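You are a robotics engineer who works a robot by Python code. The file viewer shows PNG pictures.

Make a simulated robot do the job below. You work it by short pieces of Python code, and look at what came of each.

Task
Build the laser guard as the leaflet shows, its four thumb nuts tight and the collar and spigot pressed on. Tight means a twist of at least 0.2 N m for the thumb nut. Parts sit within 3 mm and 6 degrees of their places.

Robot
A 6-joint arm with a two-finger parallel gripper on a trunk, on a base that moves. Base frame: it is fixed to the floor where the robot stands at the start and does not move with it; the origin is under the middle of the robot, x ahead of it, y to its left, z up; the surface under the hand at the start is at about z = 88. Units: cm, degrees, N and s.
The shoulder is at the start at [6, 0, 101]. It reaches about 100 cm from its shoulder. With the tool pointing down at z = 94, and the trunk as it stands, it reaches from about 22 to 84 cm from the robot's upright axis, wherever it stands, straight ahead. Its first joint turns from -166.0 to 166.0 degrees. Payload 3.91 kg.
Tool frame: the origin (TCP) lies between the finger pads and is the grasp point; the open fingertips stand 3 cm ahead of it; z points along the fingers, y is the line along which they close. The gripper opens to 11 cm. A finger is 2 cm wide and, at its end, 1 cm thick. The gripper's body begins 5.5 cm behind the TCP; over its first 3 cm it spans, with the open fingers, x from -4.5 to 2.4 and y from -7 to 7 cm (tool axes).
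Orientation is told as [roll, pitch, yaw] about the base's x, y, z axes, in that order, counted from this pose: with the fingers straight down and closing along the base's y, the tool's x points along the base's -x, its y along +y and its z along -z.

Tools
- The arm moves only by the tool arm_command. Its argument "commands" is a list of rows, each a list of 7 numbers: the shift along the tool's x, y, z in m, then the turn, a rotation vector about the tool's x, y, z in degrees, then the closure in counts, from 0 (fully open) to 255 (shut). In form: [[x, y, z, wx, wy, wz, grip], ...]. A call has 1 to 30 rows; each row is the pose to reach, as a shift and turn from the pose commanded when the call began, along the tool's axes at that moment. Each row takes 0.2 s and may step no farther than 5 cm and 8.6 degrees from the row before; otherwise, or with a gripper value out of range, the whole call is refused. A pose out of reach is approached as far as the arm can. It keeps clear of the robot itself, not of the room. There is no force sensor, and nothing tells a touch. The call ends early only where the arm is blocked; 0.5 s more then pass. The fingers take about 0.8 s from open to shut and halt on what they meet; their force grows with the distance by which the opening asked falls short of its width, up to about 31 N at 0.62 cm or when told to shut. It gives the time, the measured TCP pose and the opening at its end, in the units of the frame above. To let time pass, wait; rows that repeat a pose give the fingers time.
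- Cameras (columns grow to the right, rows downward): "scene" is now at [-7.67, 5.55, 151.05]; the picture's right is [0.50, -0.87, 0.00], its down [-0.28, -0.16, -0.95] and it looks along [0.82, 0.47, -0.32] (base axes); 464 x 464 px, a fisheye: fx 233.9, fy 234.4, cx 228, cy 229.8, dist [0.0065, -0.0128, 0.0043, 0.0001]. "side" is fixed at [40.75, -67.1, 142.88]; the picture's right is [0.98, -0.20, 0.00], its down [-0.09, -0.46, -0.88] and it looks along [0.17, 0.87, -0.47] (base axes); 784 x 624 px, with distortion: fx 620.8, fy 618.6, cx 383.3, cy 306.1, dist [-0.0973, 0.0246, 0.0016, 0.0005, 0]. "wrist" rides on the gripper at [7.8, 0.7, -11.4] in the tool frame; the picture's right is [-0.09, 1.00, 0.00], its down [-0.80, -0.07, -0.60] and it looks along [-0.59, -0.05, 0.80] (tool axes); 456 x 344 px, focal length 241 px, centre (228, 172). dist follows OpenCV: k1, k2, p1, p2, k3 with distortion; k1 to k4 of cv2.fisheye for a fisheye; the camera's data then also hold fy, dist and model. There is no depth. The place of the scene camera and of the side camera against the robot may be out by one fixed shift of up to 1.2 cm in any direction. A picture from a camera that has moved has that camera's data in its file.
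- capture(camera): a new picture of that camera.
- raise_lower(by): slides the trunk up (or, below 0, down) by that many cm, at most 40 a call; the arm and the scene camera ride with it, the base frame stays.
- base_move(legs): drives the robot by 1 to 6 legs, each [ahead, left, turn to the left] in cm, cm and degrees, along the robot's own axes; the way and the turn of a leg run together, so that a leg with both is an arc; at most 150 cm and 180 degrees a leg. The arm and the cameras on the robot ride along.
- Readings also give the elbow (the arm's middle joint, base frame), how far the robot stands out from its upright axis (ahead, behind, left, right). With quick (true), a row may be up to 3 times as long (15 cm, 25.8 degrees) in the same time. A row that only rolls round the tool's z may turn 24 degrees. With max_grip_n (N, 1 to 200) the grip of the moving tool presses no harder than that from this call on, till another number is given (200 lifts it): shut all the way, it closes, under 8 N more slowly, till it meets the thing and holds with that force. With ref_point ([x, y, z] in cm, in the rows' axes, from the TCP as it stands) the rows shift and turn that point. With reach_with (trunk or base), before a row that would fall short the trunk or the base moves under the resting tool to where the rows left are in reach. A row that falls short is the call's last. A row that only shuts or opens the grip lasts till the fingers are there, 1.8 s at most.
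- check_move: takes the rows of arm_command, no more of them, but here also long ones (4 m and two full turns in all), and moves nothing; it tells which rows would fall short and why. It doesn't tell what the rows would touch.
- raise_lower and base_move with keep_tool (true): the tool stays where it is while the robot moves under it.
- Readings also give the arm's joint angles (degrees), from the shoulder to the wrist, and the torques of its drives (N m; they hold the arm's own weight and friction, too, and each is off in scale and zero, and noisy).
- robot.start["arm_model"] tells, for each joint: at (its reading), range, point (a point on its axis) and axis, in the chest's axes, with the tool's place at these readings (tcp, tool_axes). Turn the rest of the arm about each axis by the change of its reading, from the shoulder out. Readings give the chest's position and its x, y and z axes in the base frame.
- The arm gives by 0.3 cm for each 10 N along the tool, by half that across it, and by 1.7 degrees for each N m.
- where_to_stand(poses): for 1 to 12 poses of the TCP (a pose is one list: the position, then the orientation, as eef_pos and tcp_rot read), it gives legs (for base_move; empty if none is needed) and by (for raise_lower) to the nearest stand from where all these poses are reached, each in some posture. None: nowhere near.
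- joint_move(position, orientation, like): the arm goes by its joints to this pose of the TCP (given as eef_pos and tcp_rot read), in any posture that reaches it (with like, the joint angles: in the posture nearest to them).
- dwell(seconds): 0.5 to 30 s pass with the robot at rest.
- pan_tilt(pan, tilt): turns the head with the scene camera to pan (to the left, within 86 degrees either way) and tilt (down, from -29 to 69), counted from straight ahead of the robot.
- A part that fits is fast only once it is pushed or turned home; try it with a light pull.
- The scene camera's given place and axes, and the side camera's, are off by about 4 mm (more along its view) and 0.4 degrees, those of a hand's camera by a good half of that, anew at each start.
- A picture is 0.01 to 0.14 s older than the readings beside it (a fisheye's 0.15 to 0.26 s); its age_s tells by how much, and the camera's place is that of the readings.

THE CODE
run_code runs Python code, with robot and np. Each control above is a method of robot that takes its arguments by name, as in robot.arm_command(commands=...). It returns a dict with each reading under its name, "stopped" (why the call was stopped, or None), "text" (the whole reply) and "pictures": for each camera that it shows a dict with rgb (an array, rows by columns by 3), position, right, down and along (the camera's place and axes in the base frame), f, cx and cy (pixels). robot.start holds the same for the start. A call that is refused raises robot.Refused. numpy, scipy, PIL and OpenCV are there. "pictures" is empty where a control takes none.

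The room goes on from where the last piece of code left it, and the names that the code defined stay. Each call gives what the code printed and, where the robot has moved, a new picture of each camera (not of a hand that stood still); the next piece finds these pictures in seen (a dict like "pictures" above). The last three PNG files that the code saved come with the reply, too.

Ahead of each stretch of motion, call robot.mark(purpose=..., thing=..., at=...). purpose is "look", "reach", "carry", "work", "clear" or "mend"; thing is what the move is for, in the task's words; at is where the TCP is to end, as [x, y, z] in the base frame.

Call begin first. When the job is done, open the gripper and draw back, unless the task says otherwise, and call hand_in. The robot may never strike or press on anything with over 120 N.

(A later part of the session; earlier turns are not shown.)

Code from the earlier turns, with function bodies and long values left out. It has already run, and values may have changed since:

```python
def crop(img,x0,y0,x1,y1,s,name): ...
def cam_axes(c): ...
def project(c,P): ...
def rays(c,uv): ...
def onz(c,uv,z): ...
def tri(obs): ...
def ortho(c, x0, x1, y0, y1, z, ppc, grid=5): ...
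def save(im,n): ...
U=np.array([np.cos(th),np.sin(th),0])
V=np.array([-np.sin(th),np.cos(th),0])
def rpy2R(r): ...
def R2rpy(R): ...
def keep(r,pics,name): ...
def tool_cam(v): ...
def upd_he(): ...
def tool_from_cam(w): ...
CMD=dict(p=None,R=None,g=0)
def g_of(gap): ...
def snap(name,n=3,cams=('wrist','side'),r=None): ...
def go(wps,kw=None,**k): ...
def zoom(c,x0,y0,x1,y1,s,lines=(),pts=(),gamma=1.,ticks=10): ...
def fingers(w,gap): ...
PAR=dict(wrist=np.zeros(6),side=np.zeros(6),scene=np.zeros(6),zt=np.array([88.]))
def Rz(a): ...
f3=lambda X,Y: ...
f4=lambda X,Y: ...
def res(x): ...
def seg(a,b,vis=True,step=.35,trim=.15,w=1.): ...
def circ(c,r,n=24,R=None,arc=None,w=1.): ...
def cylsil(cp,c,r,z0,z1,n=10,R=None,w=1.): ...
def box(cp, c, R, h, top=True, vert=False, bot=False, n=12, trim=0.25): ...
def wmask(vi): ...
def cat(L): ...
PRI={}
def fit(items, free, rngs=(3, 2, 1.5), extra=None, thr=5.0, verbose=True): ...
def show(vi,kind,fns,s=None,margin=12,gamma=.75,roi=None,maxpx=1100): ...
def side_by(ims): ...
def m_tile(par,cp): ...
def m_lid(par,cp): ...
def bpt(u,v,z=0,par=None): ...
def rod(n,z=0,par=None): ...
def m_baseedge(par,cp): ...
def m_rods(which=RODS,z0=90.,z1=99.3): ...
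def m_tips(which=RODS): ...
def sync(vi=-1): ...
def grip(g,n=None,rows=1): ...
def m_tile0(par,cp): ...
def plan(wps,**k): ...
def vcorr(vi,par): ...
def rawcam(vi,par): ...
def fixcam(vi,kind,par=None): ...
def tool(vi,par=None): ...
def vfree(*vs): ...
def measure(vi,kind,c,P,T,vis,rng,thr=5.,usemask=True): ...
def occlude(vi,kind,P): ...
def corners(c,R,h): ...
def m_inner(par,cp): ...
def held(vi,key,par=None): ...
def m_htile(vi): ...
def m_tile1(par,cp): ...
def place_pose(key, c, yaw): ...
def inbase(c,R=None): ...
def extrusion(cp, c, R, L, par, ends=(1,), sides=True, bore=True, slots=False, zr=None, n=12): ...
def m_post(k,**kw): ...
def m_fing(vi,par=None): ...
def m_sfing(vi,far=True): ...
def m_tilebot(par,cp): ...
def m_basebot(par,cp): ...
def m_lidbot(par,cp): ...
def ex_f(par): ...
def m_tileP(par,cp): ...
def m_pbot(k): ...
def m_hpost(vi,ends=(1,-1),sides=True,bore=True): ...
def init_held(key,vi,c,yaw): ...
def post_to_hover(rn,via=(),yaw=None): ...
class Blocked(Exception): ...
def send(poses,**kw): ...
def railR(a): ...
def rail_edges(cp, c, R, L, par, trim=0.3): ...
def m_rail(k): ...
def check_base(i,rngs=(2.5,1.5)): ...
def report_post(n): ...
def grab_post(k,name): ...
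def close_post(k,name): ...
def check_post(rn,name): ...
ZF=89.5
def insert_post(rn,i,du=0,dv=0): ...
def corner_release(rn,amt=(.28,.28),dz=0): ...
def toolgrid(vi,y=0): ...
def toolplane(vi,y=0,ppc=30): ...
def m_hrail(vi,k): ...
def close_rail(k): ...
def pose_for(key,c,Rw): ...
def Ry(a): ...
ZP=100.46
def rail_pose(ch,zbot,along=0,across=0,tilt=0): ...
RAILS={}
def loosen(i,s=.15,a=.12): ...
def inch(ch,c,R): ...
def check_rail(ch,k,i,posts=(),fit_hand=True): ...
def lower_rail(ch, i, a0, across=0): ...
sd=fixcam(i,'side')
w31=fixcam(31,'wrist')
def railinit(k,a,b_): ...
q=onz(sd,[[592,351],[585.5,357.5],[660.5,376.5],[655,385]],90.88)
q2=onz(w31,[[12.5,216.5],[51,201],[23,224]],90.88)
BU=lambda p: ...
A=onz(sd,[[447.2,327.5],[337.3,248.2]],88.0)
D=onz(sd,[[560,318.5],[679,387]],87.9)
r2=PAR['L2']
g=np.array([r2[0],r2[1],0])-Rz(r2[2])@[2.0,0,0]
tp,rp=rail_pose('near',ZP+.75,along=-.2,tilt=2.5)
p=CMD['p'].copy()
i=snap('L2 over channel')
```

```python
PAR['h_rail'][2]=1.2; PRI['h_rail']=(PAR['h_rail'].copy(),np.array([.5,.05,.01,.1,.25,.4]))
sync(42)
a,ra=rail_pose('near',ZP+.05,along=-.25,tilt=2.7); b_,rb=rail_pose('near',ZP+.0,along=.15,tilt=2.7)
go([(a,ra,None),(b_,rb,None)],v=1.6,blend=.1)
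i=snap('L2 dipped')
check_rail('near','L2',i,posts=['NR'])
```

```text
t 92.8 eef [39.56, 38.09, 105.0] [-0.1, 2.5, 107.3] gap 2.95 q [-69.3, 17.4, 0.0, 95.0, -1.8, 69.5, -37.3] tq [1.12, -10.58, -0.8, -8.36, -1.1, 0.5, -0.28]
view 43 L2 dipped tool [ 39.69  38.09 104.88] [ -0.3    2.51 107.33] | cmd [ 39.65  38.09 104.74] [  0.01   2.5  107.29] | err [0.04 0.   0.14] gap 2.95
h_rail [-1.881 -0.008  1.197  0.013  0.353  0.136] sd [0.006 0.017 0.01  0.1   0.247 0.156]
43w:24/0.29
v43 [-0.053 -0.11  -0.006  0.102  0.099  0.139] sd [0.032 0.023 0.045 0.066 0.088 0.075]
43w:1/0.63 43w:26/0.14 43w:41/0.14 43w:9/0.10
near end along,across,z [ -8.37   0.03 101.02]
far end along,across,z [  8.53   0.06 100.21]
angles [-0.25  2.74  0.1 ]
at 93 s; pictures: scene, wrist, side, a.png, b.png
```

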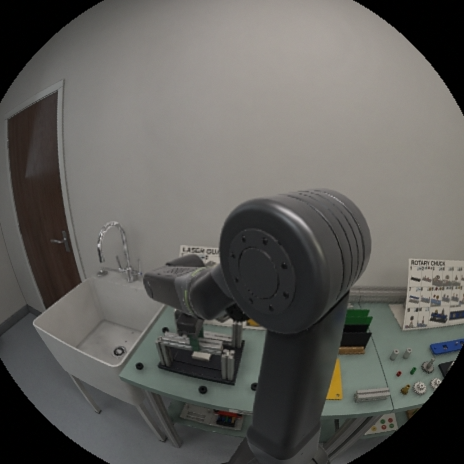

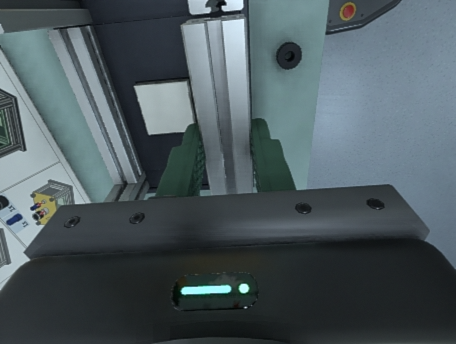

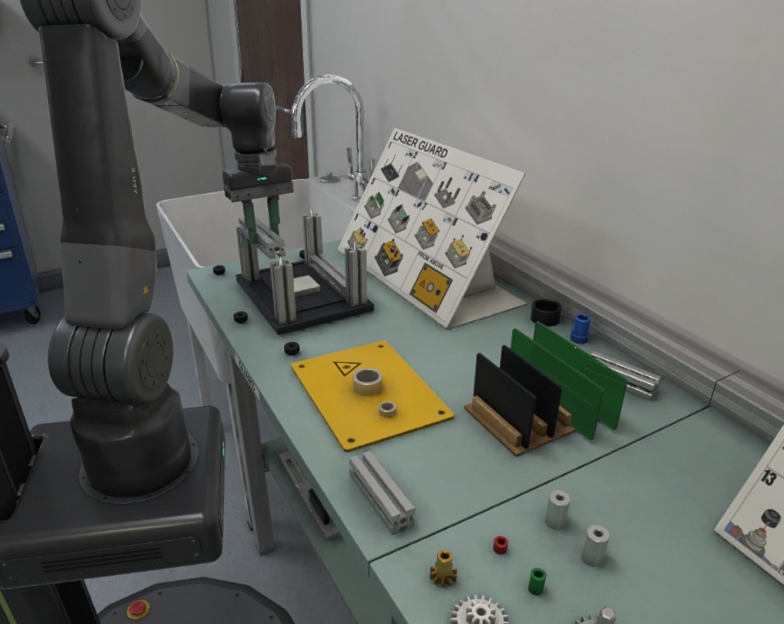

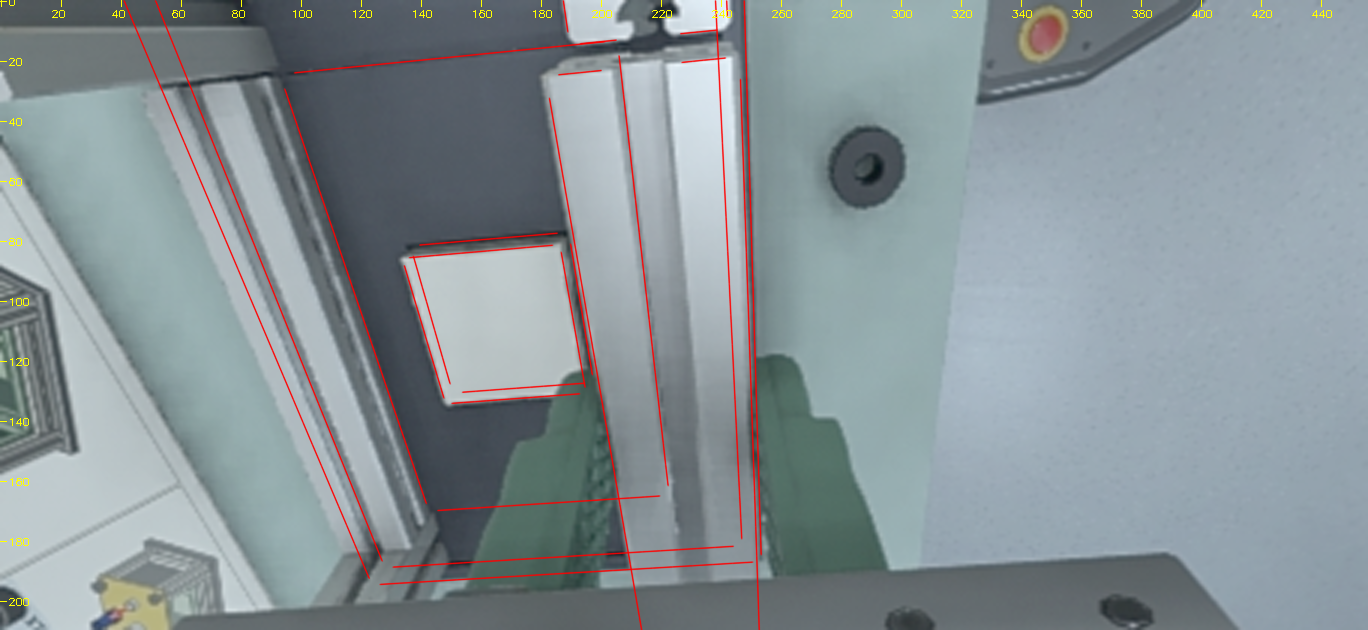

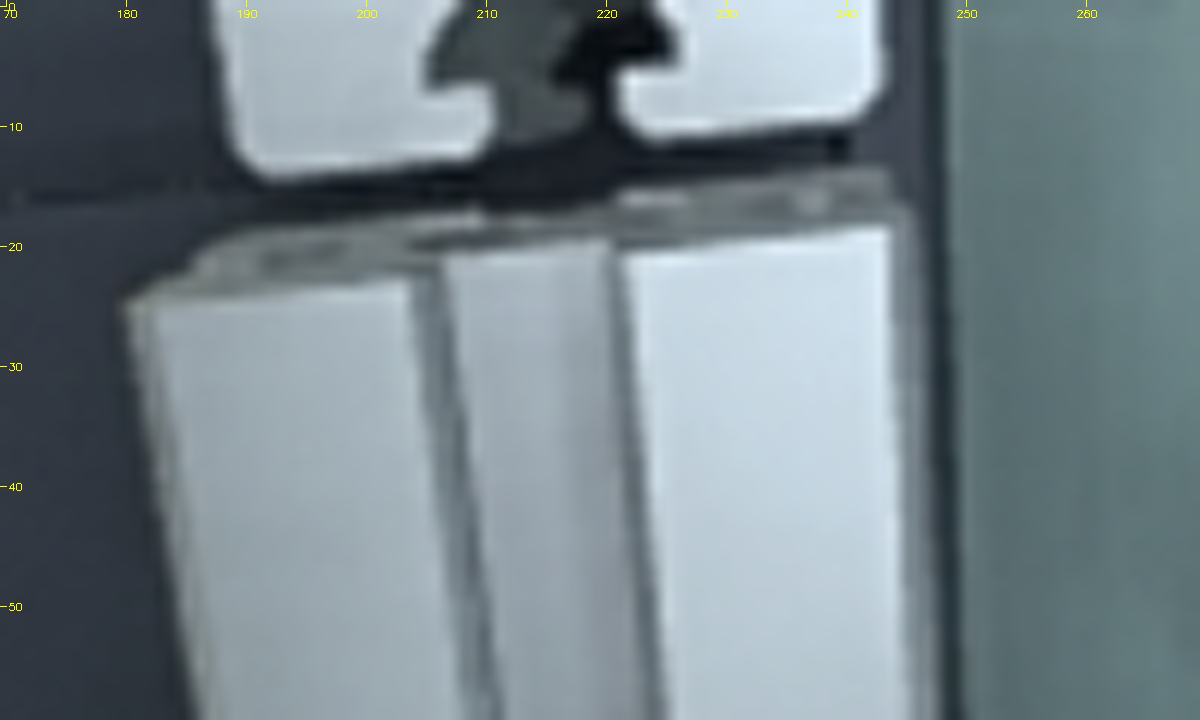

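```python
lower_rail('near',43,.1)
i=snap('L2 down')
check_rail('near','L2',i,fit_hand=False)
save(show(i,'side',[m_inner],roi=(225,245,310,340),s=10,gamma=.6),'b.png')
```

```text
t 95.4 eef [39.75, 37.88, 93.62] [0.1, -0.2, 107.2] gap 2.95 q [-67.9, 26.8, 0.0, 104.1, 0.4, 49.0, -39.5] tq [0.99, -12.33, -0.56, -3.92, -0.68, 0.67, -0.42]
view 44 L2 down tool [39.71 37.91 93.62] [  0.18  -0.22 107.27] | cmd [39.78 37.76 93.57] [  0.01  -0.35 107.37] | err [-0.07  0.15  0.06] gap 2.95
v44 [ 0.054  0.008 -0.014 -0.014 -0.016  0.024] sd [0.037 0.034 0.03  0.113 0.115 0.103]
44w:4/0.02 44w:15/0.58 44w:24/0.07
near end along,across,z [-8.32 -0.04 89.44]
far end along,across,z [ 8.6  -0.07 89.39]
angles [ 0.15  0.15 -0.08]
at 95 s; pictures: scene, wrist, side, a.png, b.png
```

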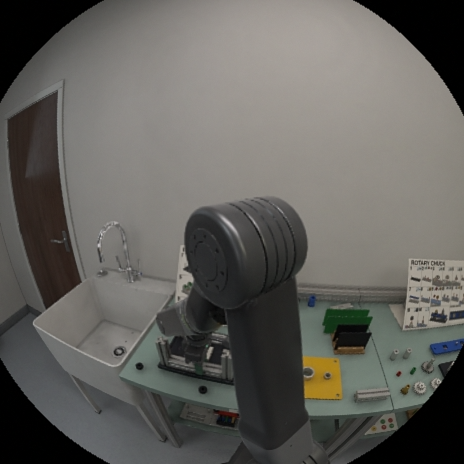

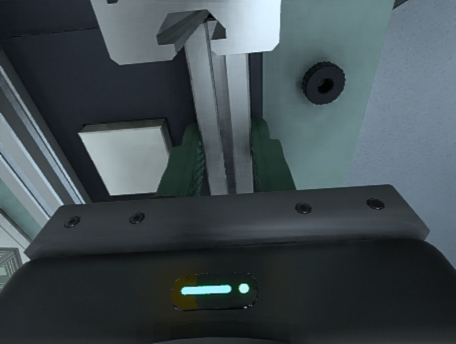

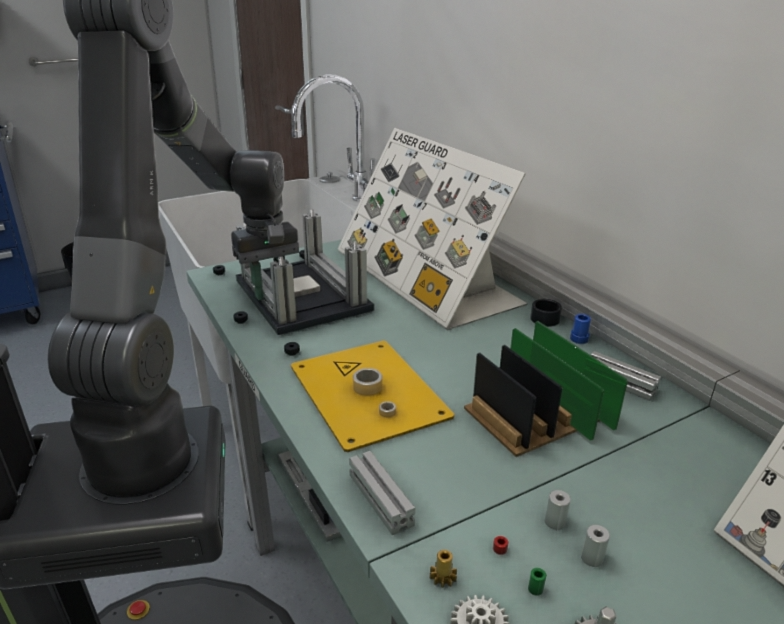

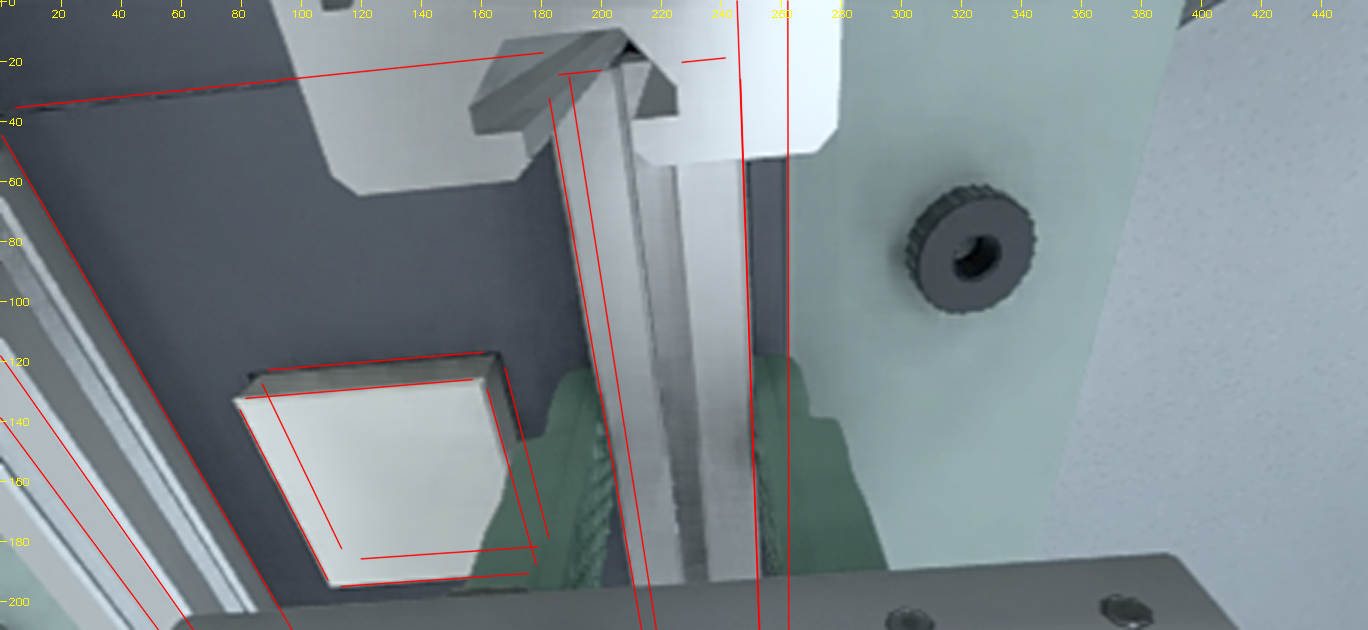

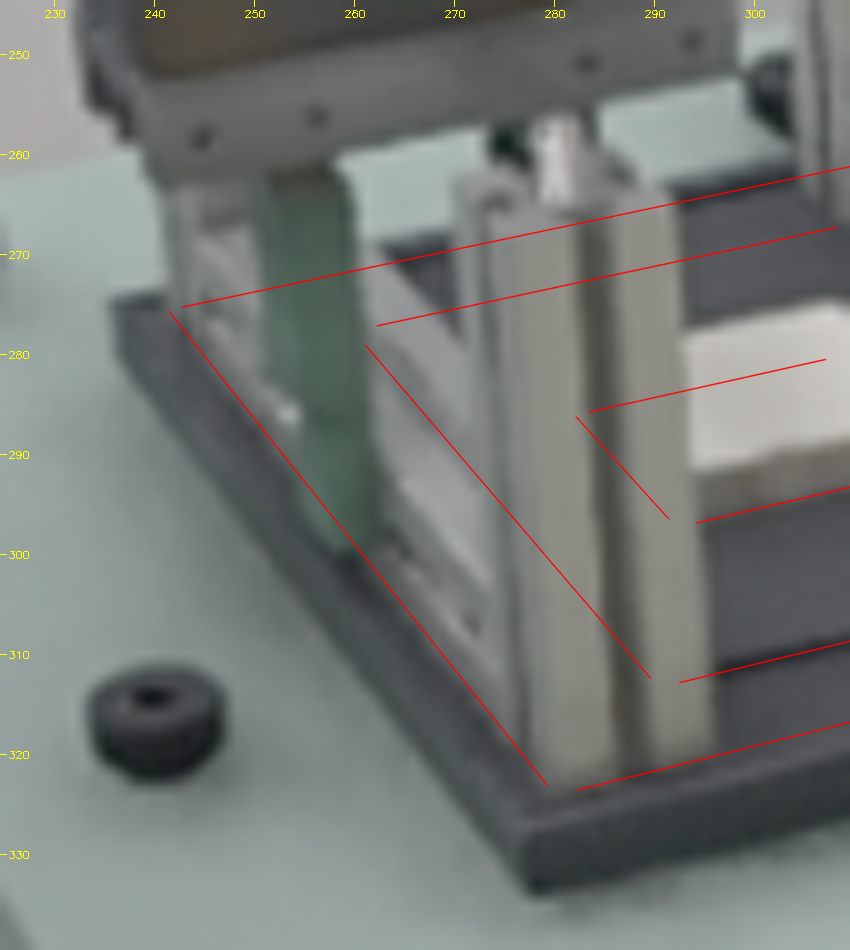

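```python
robot.mark(purpose='clear',thing='long rail',at=[39.8,37.9,106])
grip(g_of(4.8)); i=snap('L2 released',n=2)
PAR['L2'][:4]=[*bpt(-7,0)[:2],107.2,92.48]; RAILS['near']='L2'
sync(i); p=CMD['p'].copy(); s1=PAR['S1']; s1[3:]=[90.88,10.9]; g=np.array([s1[0],s1[1],0])-Rz(s1[2])@[.8,0,0]
robot.mark(purpose='reach',thing='short rail',at=[g[0],g[1],91.6])
go([([p[0],p[1],107],None,None,16),([46,14,106.5],None,g_of(5.4)),(g+[0,0,101],s1[2],None),(g+[0,0,94.8],s1[2],None,10)],blend=[1.8,8,3])
i=snap('S1 hover')
fit([(i,'wrist',m_rail('S1'))],dict(S1=[0,1,2]),rngs=(4,2,1.5))
print((np.array([*PAR['S1'][:2],PAR['S1'][3]])-tool(i)[0])@tool(i)[1])
save(show(i,'wrist',[m_rail('S1')],roi=(0,0,456,215),s=3),'a.png')
save(zoom(fixcam(i,'side'),225,205,385,340,7,gamma=.7),'b.png')
```

```text
t 96.2 eef [39.48, 37.85, 93.55] [0.2, -0.6, 107.3] gap 4.76 q [-67.9, 26.8, 0.0, 104.3, 0.8, 48.5, -39.8] tq [2.66, -12.54, -0.84, -3.78, -0.76, 0.54, -0.34]
view 45 L2 released tool [39.51 37.84 93.58] [  0.25  -0.62 107.17] | cmd [39.78 37.76 93.57] [  0.01  -0.35 107.37] | err [-0.27  0.09  0.02] gap 4.76
t 101.3 eef [51.01, -15.03, 94.96] [-0.3, -0.1, 107.3] gap 5.38 q [20.8, 22.9, 0.0, 107.3, 0.1, 49.6, -128.1] tq [1.89, -11.14, -0.82, -4.1, -0.92, 0.51, -0.27]
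view 46 S1 hover tool [ 51.01 -14.96  94.91] [ -0.21  -0.12 107.22] | cmd [ 50.91 -14.97  94.8 ] [  0.     0.   107.24] | err [0.1  0.01 0.11] gap 5.38
S1 [ 50.681 -14.17  107.027  90.88   10.9  ] sd [0.008 0.008 0.162]
46w:43/0.30
[-0.83979828  0.09844375  4.03370796]
at 101 s; pictures: scene, wrist, side, a.png, b.png
```

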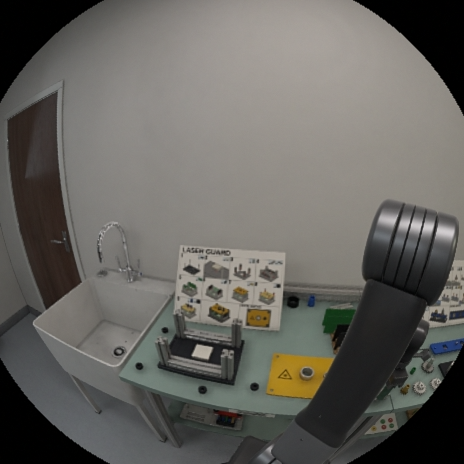

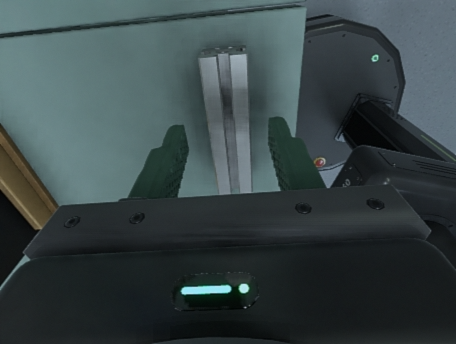

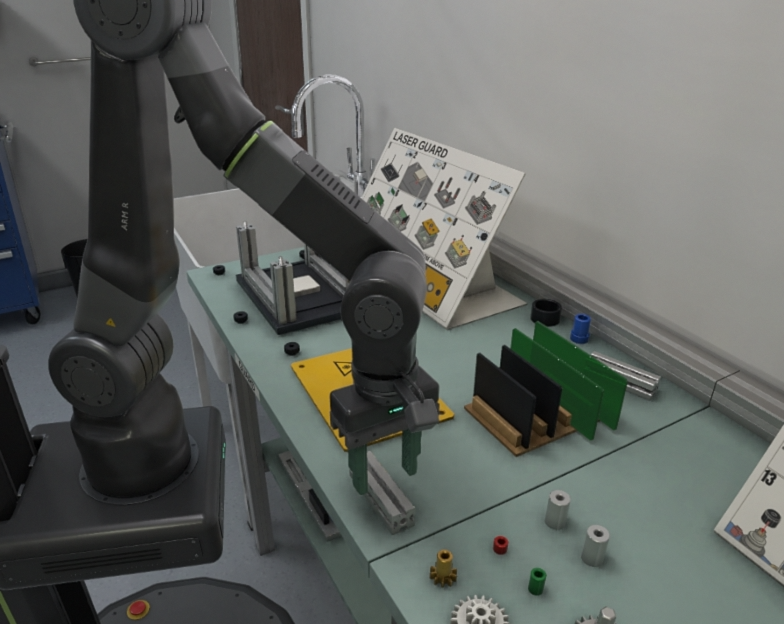

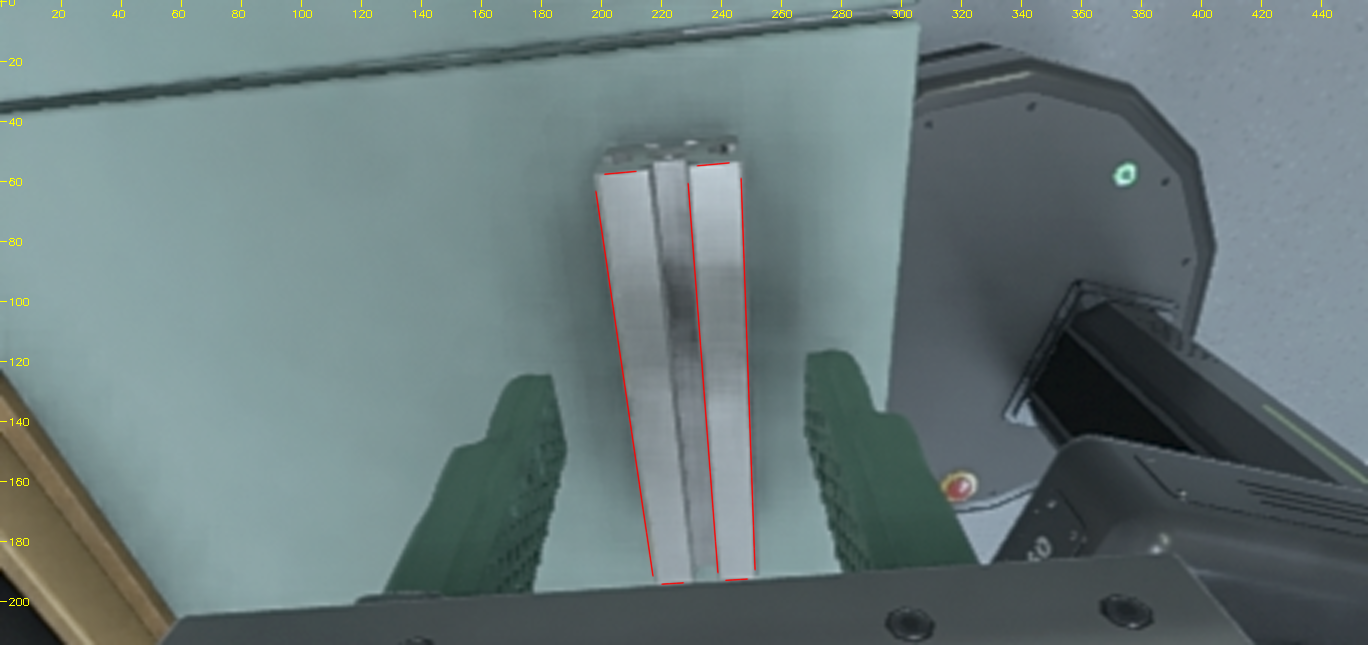

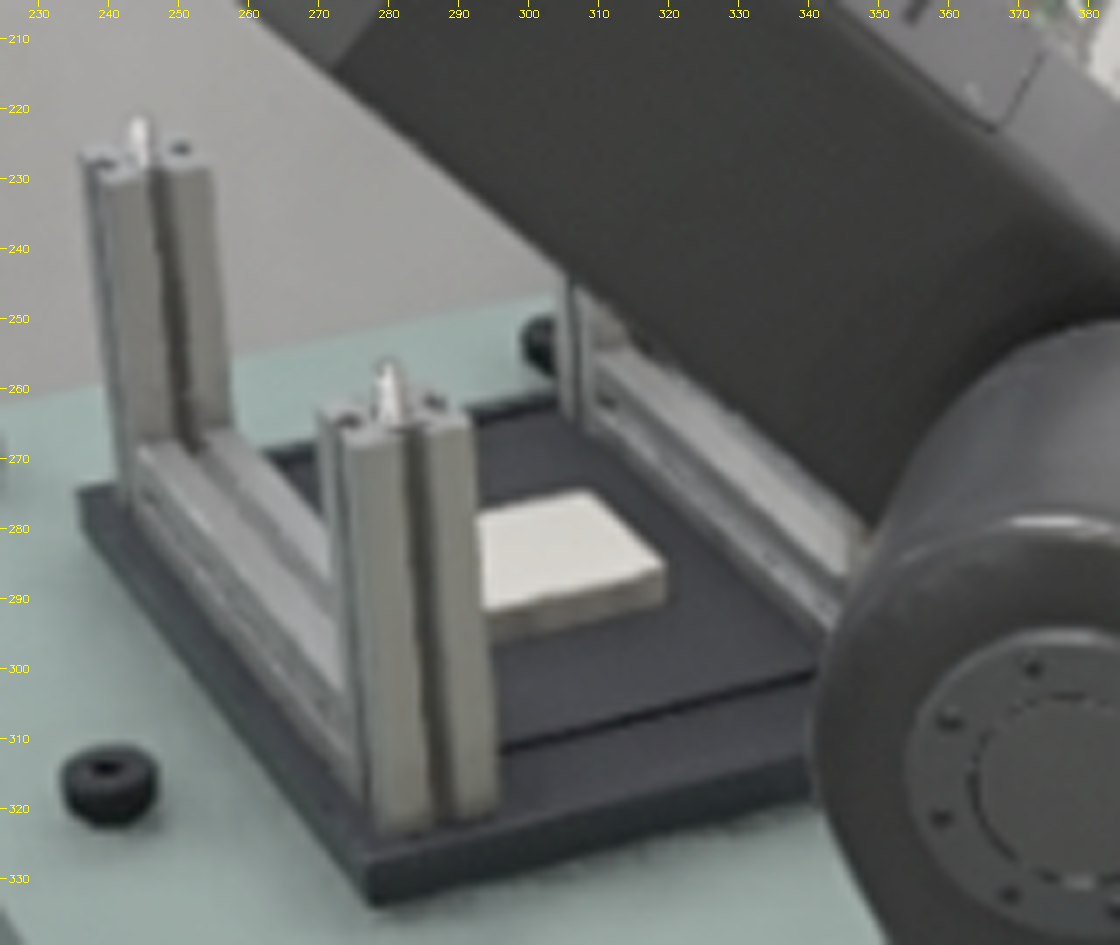

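```python
sync(46); s1=PAR['S1']; g=np.array([s1[0],s1[1],0])-Rz(s1[2])@[.8,0,0]
go([(g+[0,0,91.65],s1[2],None)],v=6)
close_rail('S1'); PRI['h_rail']=(PAR['h_rail'].copy(),np.array([.5,.05,.015,.1,.25,.4]))
tp,rp=rail_pose('left',ZP+.75,along=-.2,tilt=3.5); print(tp,rp)
robot.mark(purpose='carry',thing='short rail',at=list(rail_pose('left',ZF)[0].round(1)))
p=CMD['p'].copy()
go([(p+[0,0,6],None,None,14),([48,16,108.5],60,None),(tp+[0,0,3.2],rp,None),(tp,rp,None,4)],blend=[3,8,1.5],w=38)
i=snap('S1 over channel')
check_rail('left','S1',i,posts=['NL'])
u=project(fixcam(i,'side'),bpt(0,10,101))[0]
save(zoom(fixcam(i,'side'),u[0]-50,u[1]-35,u[0]+50,u[1]+25,12,gamma=.8),'c.png')
```

```text
t 102.6 eef [50.92, -14.96, 91.69] [-0.3, -0.1, 107.3] gap 5.38 q [20.9, 26.7, 0.0, 109.2, 0.2, 43.9, -128.2] tq [1.32, -10.98, -0.84, -3.51, -0.85, 0.52, -0.25]
t 103.5 eef [51.02, -14.94, 91.63] [0.1, 0.0, 107.3] gap 2.98 q [20.7, 26.9, 0.0, 109.0, -0.1, 44.2, -127.7] tq [2.7, -11.28, -0.68, -2.92, -0.7, 0.53, -0.39]
view 47 S1 gripped tool [ 50.98 -14.92  91.87] [  0.13  -0.01 107.27] | cmd [ 50.92 -14.94  91.65] [  0.     0.   107.03] | err [0.06 0.01 0.22] gap 2.98
h_rail [-0.917 -0.048  0.988 -0.     0.033 -0.177] sd [0.012 0.014 0.04  0.1   0.243 0.178]
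47w:22/0.12
[ 42.04786567  50.99647869 105.24600555] [-0.0108902   3.46697941 17.05992794]
t 109.0 eef [42.04, 51.31, 105.12] [0.0, 3.7, 17.3] gap 2.98 q [-70.0, 32.9, 0.0, 71.4, 3.0, 77.8, 52.2] tq [2.15, -18.27, -0.87, -7.71, -1.1, 0.55, -0.35]
view 48 S1 over channel tool [ 41.99  51.26 105.18] [-0.08  3.78 17.27] | cmd [ 42.05  51.   105.25] [-0.01  3.47 17.06] | err [-0.06  0.27 -0.06] gap 2.98
h_rail [-0.936 -0.069  0.99  -0.004 -0.002 -0.098] sd [0.009 0.016 0.015 0.1   0.243 0.201]
48w:20/0.15
v48 [ 0.027  0.001 -0.133 -0.068 -0.031  0.045] sd [0.039 0.025 0.034 0.063 0.082 0.057]
48w:28/0.21 48w:37/0.06 48w:48/0.08 48w:10/0.33
near end along,across,z [ -5.59   0.21 101.37]
far end along,across,z [  5.29   0.24 100.65]
angles [-0.15  3.77  0.17]
at 109 s; pictures: scene, wrist, side, a.png, b.png, c.png
```

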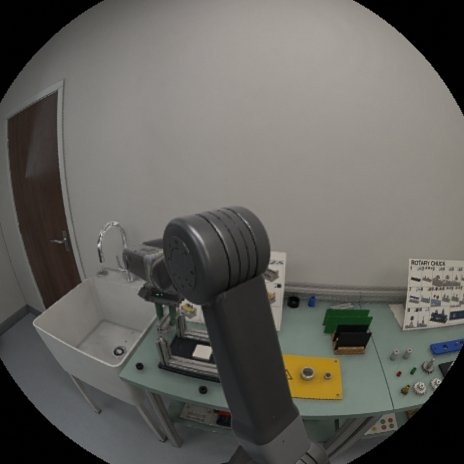

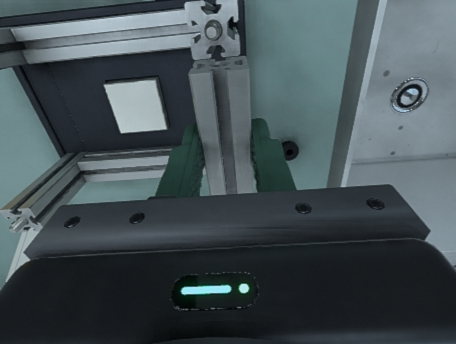

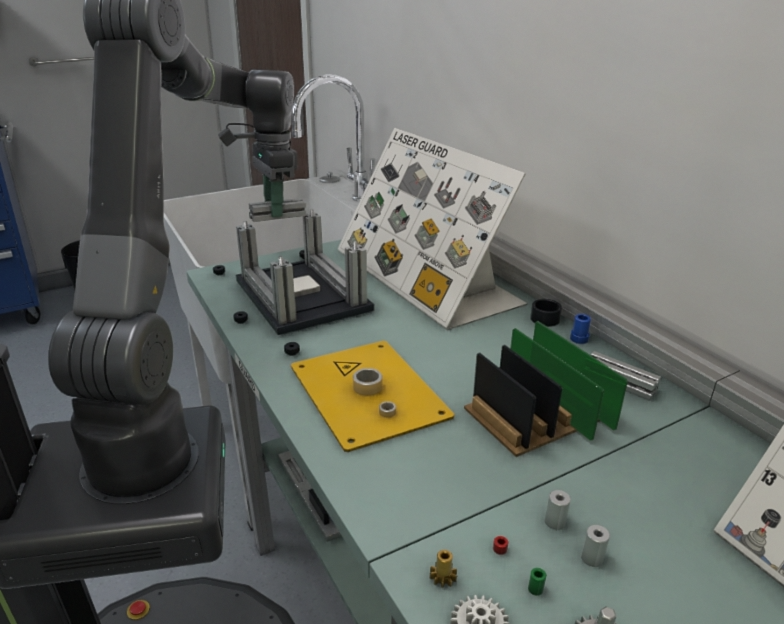

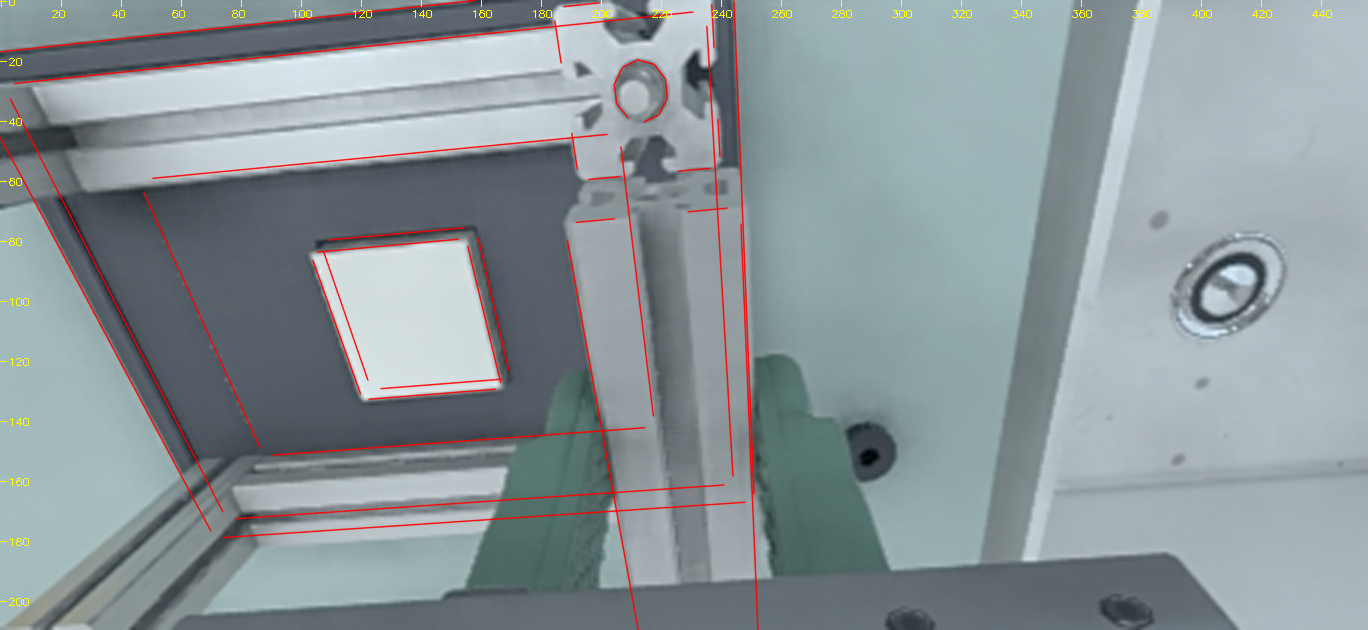

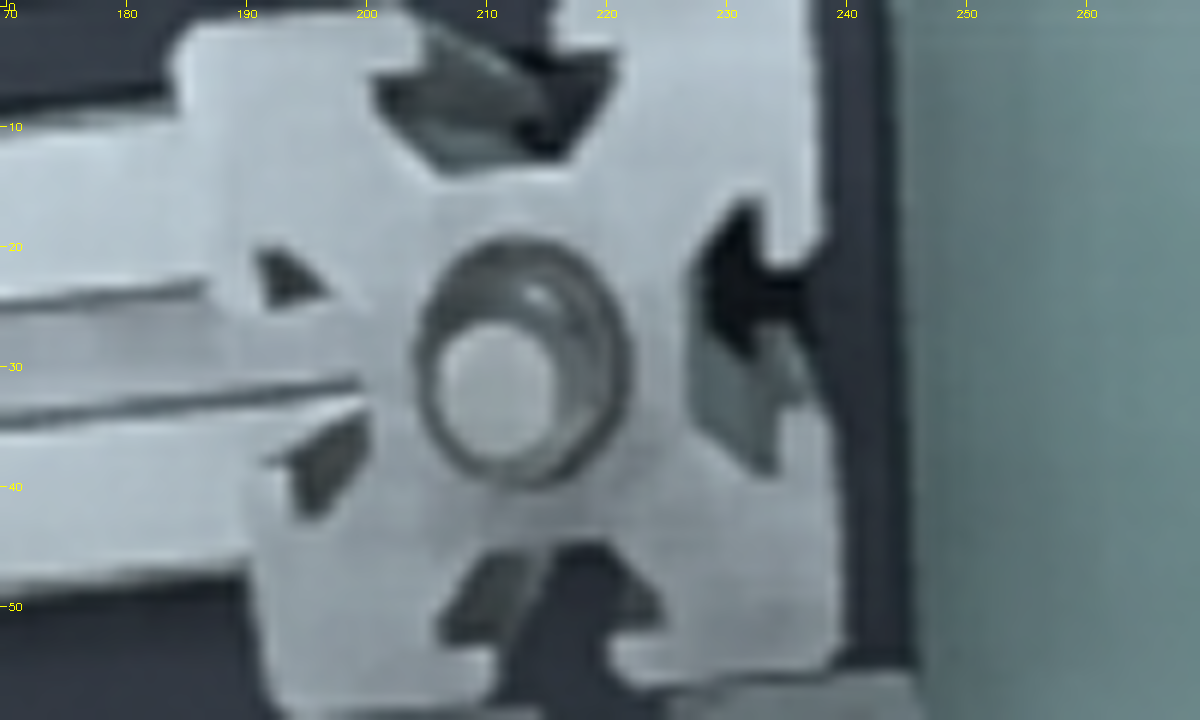

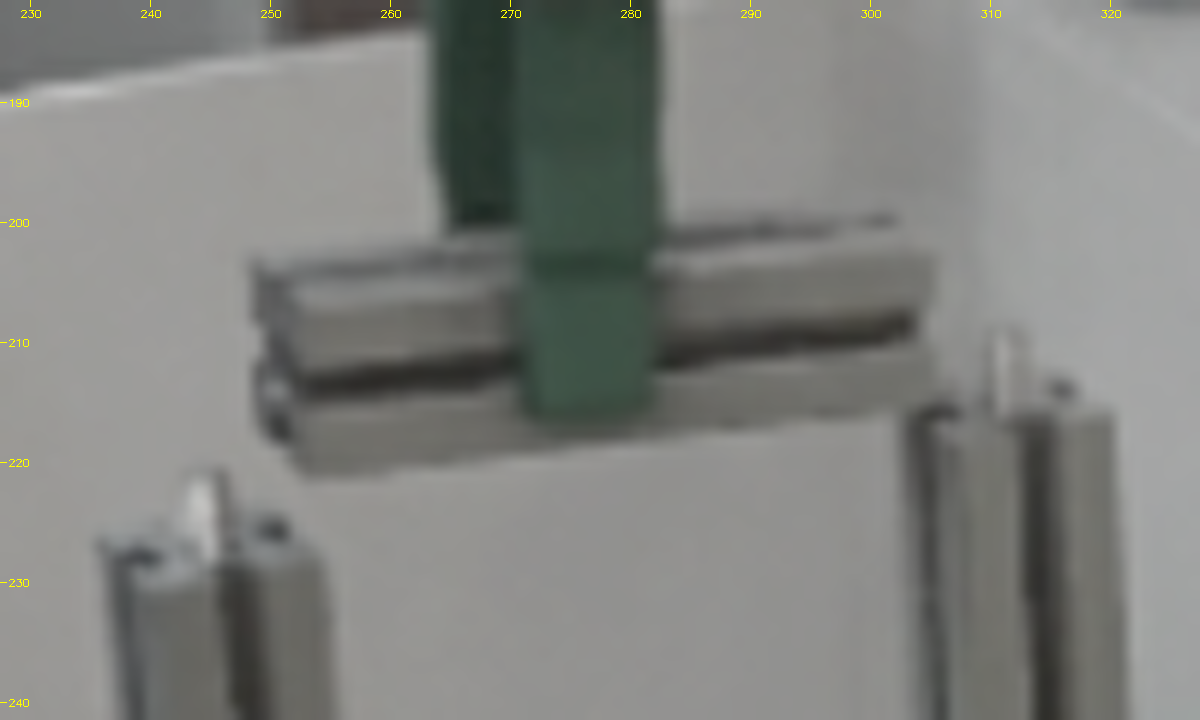

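```python
PAR['h_rail'][1:]=[0,.87,0,0,.1]
fit([(48,'wrist',m_hrail(48,'S1'))],dict(h_rail=[0]),thr=3,rngs=(2,1.5))
check_rail('left','S1',48,posts=['NL'],fit_hand=False)
sync(48)
a,ra=rail_pose('left',ZP+.05,along=-.25,tilt=3.7); b_,rb=rail_pose('left',ZP-.03,along=.17,tilt=3.7)
go([(a,ra,None),(b_,rb,None)],v=1.6,blend=.1)
i=snap('S1 dipped')
check_rail('left','S1',i,posts=['NL'],fit_hand=False)
save(zoom(fixcam(i,'wrist'),170,25,270,85,12,gamma=.9),'b.png')
u=project(fixcam(i,'side'),bpt(0,10,101))[0]
save(zoom(fixcam(i,'side'),u[0]-50,u[1]-35,u[0]+50,u[1]+25,12,gamma=.8),'c.png')
```

```text
h_rail [-0.917  0.     0.87   0.     0.     0.1  ] sd [0.5]
48w:0/0.00
v48 [-0.005 -0.008 -0.134 -0.051 -0.085  0.066] sd [0.049 0.028 0.034 0.066 0.096 0.061]
48w:28/0.21 48w:37/0.08 48w:48/0.08 48w:9/0.30
near end along,across,z [ -5.62   0.3  101.49]
far end along,across,z [  5.26   0.3  100.78]
angles [-0.16  3.72 -0.01]
t 110.0 eef [42.33, 50.81, 104.32] [0.0, 3.8, 17.3] gap 2.98 q [-69.5, 33.1, 0.0, 72.4, 3.1, 76.7, 51.5] tq [2.45, -18.06, -0.73, -8.1, -1.12, 0.67, -0.29]
view 49 S1 dipped tool [ 42.39  50.88 104.3 ] [-0.07  3.71 17.3 ] | cmd [ 42.42  51.06 104.35] [ 0.01  3.7  17.34] | err [-0.03 -0.18 -0.05] gap 2.98
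v49 [-0.004 -0.003  0.01  -0.054  0.05   0.056] sd [0.022 0.023 0.029 0.059 0.063 0.056]
49w:31/0.19 49w:37/0.10 49w:48/0.10 49w:14/0.32
near end along,across,z [ -5.38  -0.17 100.74]
far end along,across,z [  5.5   -0.17 100.02]
angles [-0.12  3.77  0.01]
at 110 s; pictures: scene, wrist, side, a.png, b.png, c.png
```

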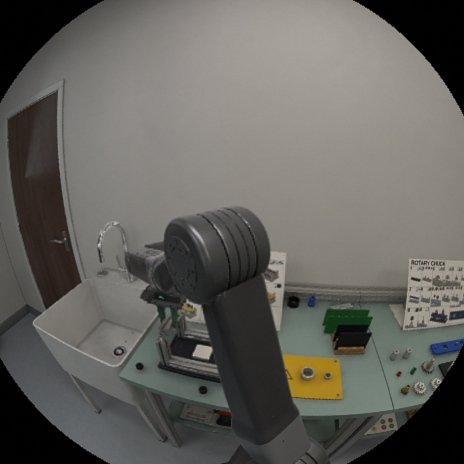

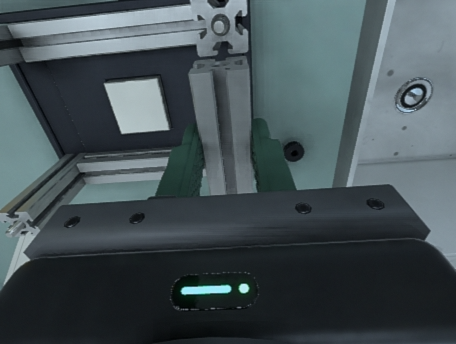

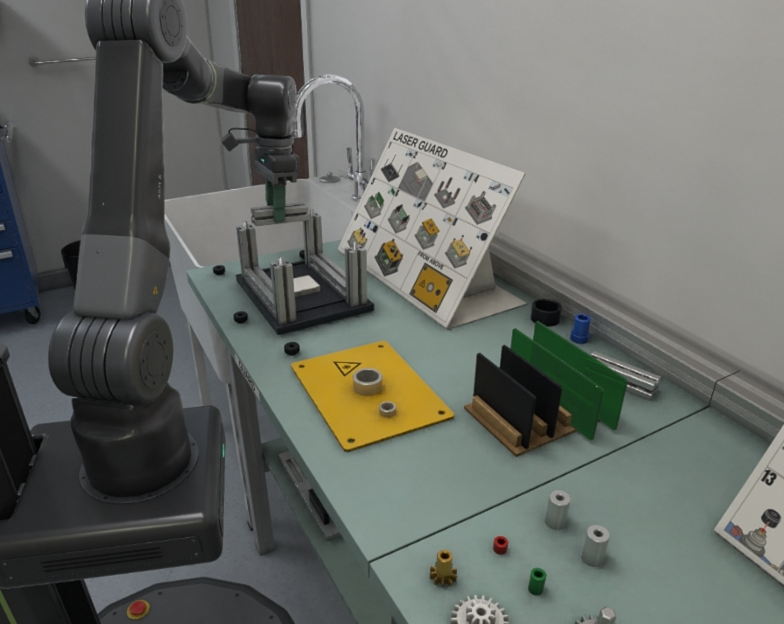

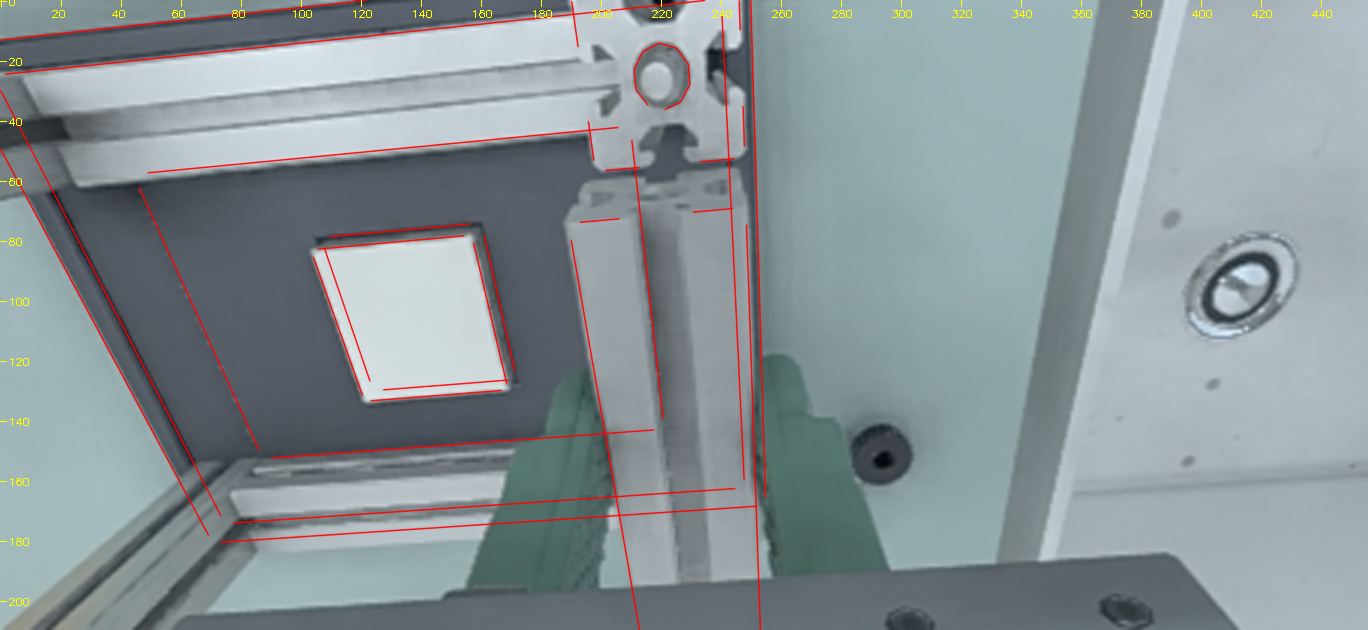

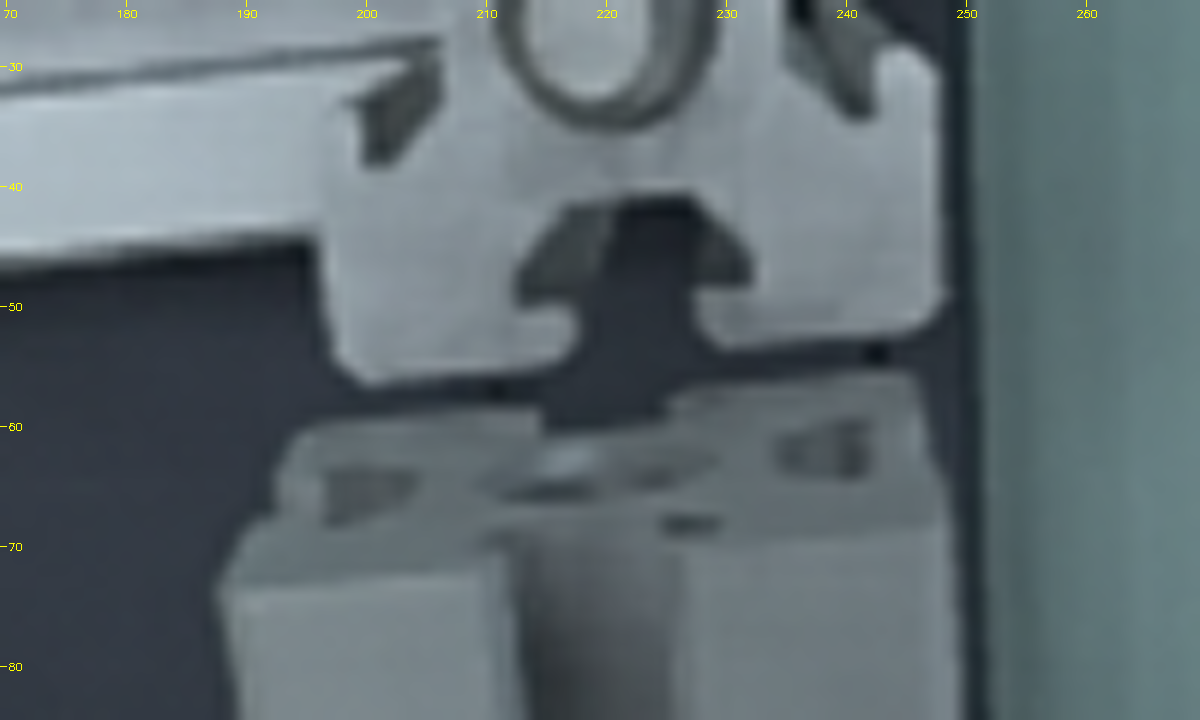

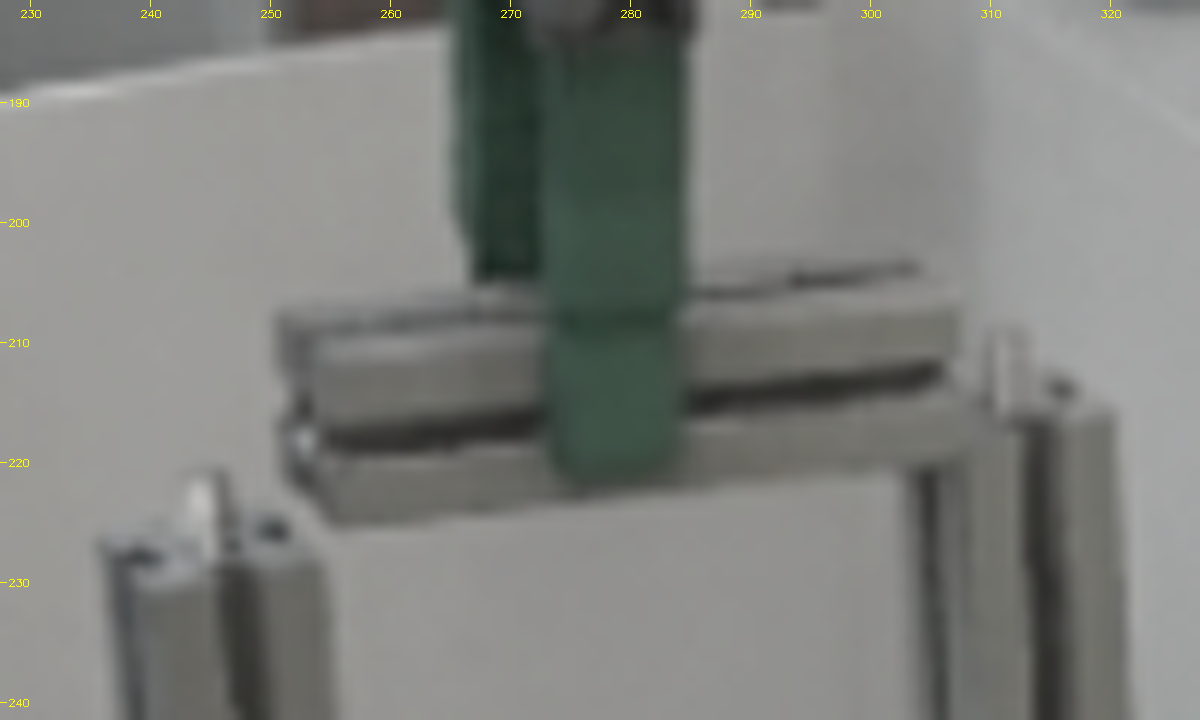

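```python
lower_rail('left',49,.12,across=.03)
i=snap('S1 down')
check_rail('left','S1',i,fit_hand=False)
save(show(i,'side',[m_inner],roi=(235,225,335,300),s=10,gamma=.6),'b.png')
```

```text
t 113.1 eef [42.0, 50.99, 93.31] [0.0, 0.0, 17.2] gap 2.98 q [-71.0, 39.8, 0.0, 82.3, 0.0, 57.8, 53.8] tq [1.85, -18.61, -0.76, -5.99, -1.03, 0.57, -0.32]
view 50 S1 down tool [42.04 50.86 93.25] [ 0.01  0.01 17.23] | cmd [41.98 51.07 93.25] [ 0.    0.   17.34] | err [ 0.07 -0.2  -0.  ] gap 2.98
v50 [ 0.038  0.015 -0.016  0.039  0.017  0.04 ] sd [0.03  0.034 0.045 0.1   0.107 0.098]
50w:0/0.00 50w:11/0.87 50w:48/0.08
near end along,across,z [-5.41 -0.05 89.36]
far end along,across,z [ 5.49 -0.06 89.36]
angles [ 0.05  0.02 -0.07]
at 113 s; pictures: scene, wrist, side, a.png, b.png
```

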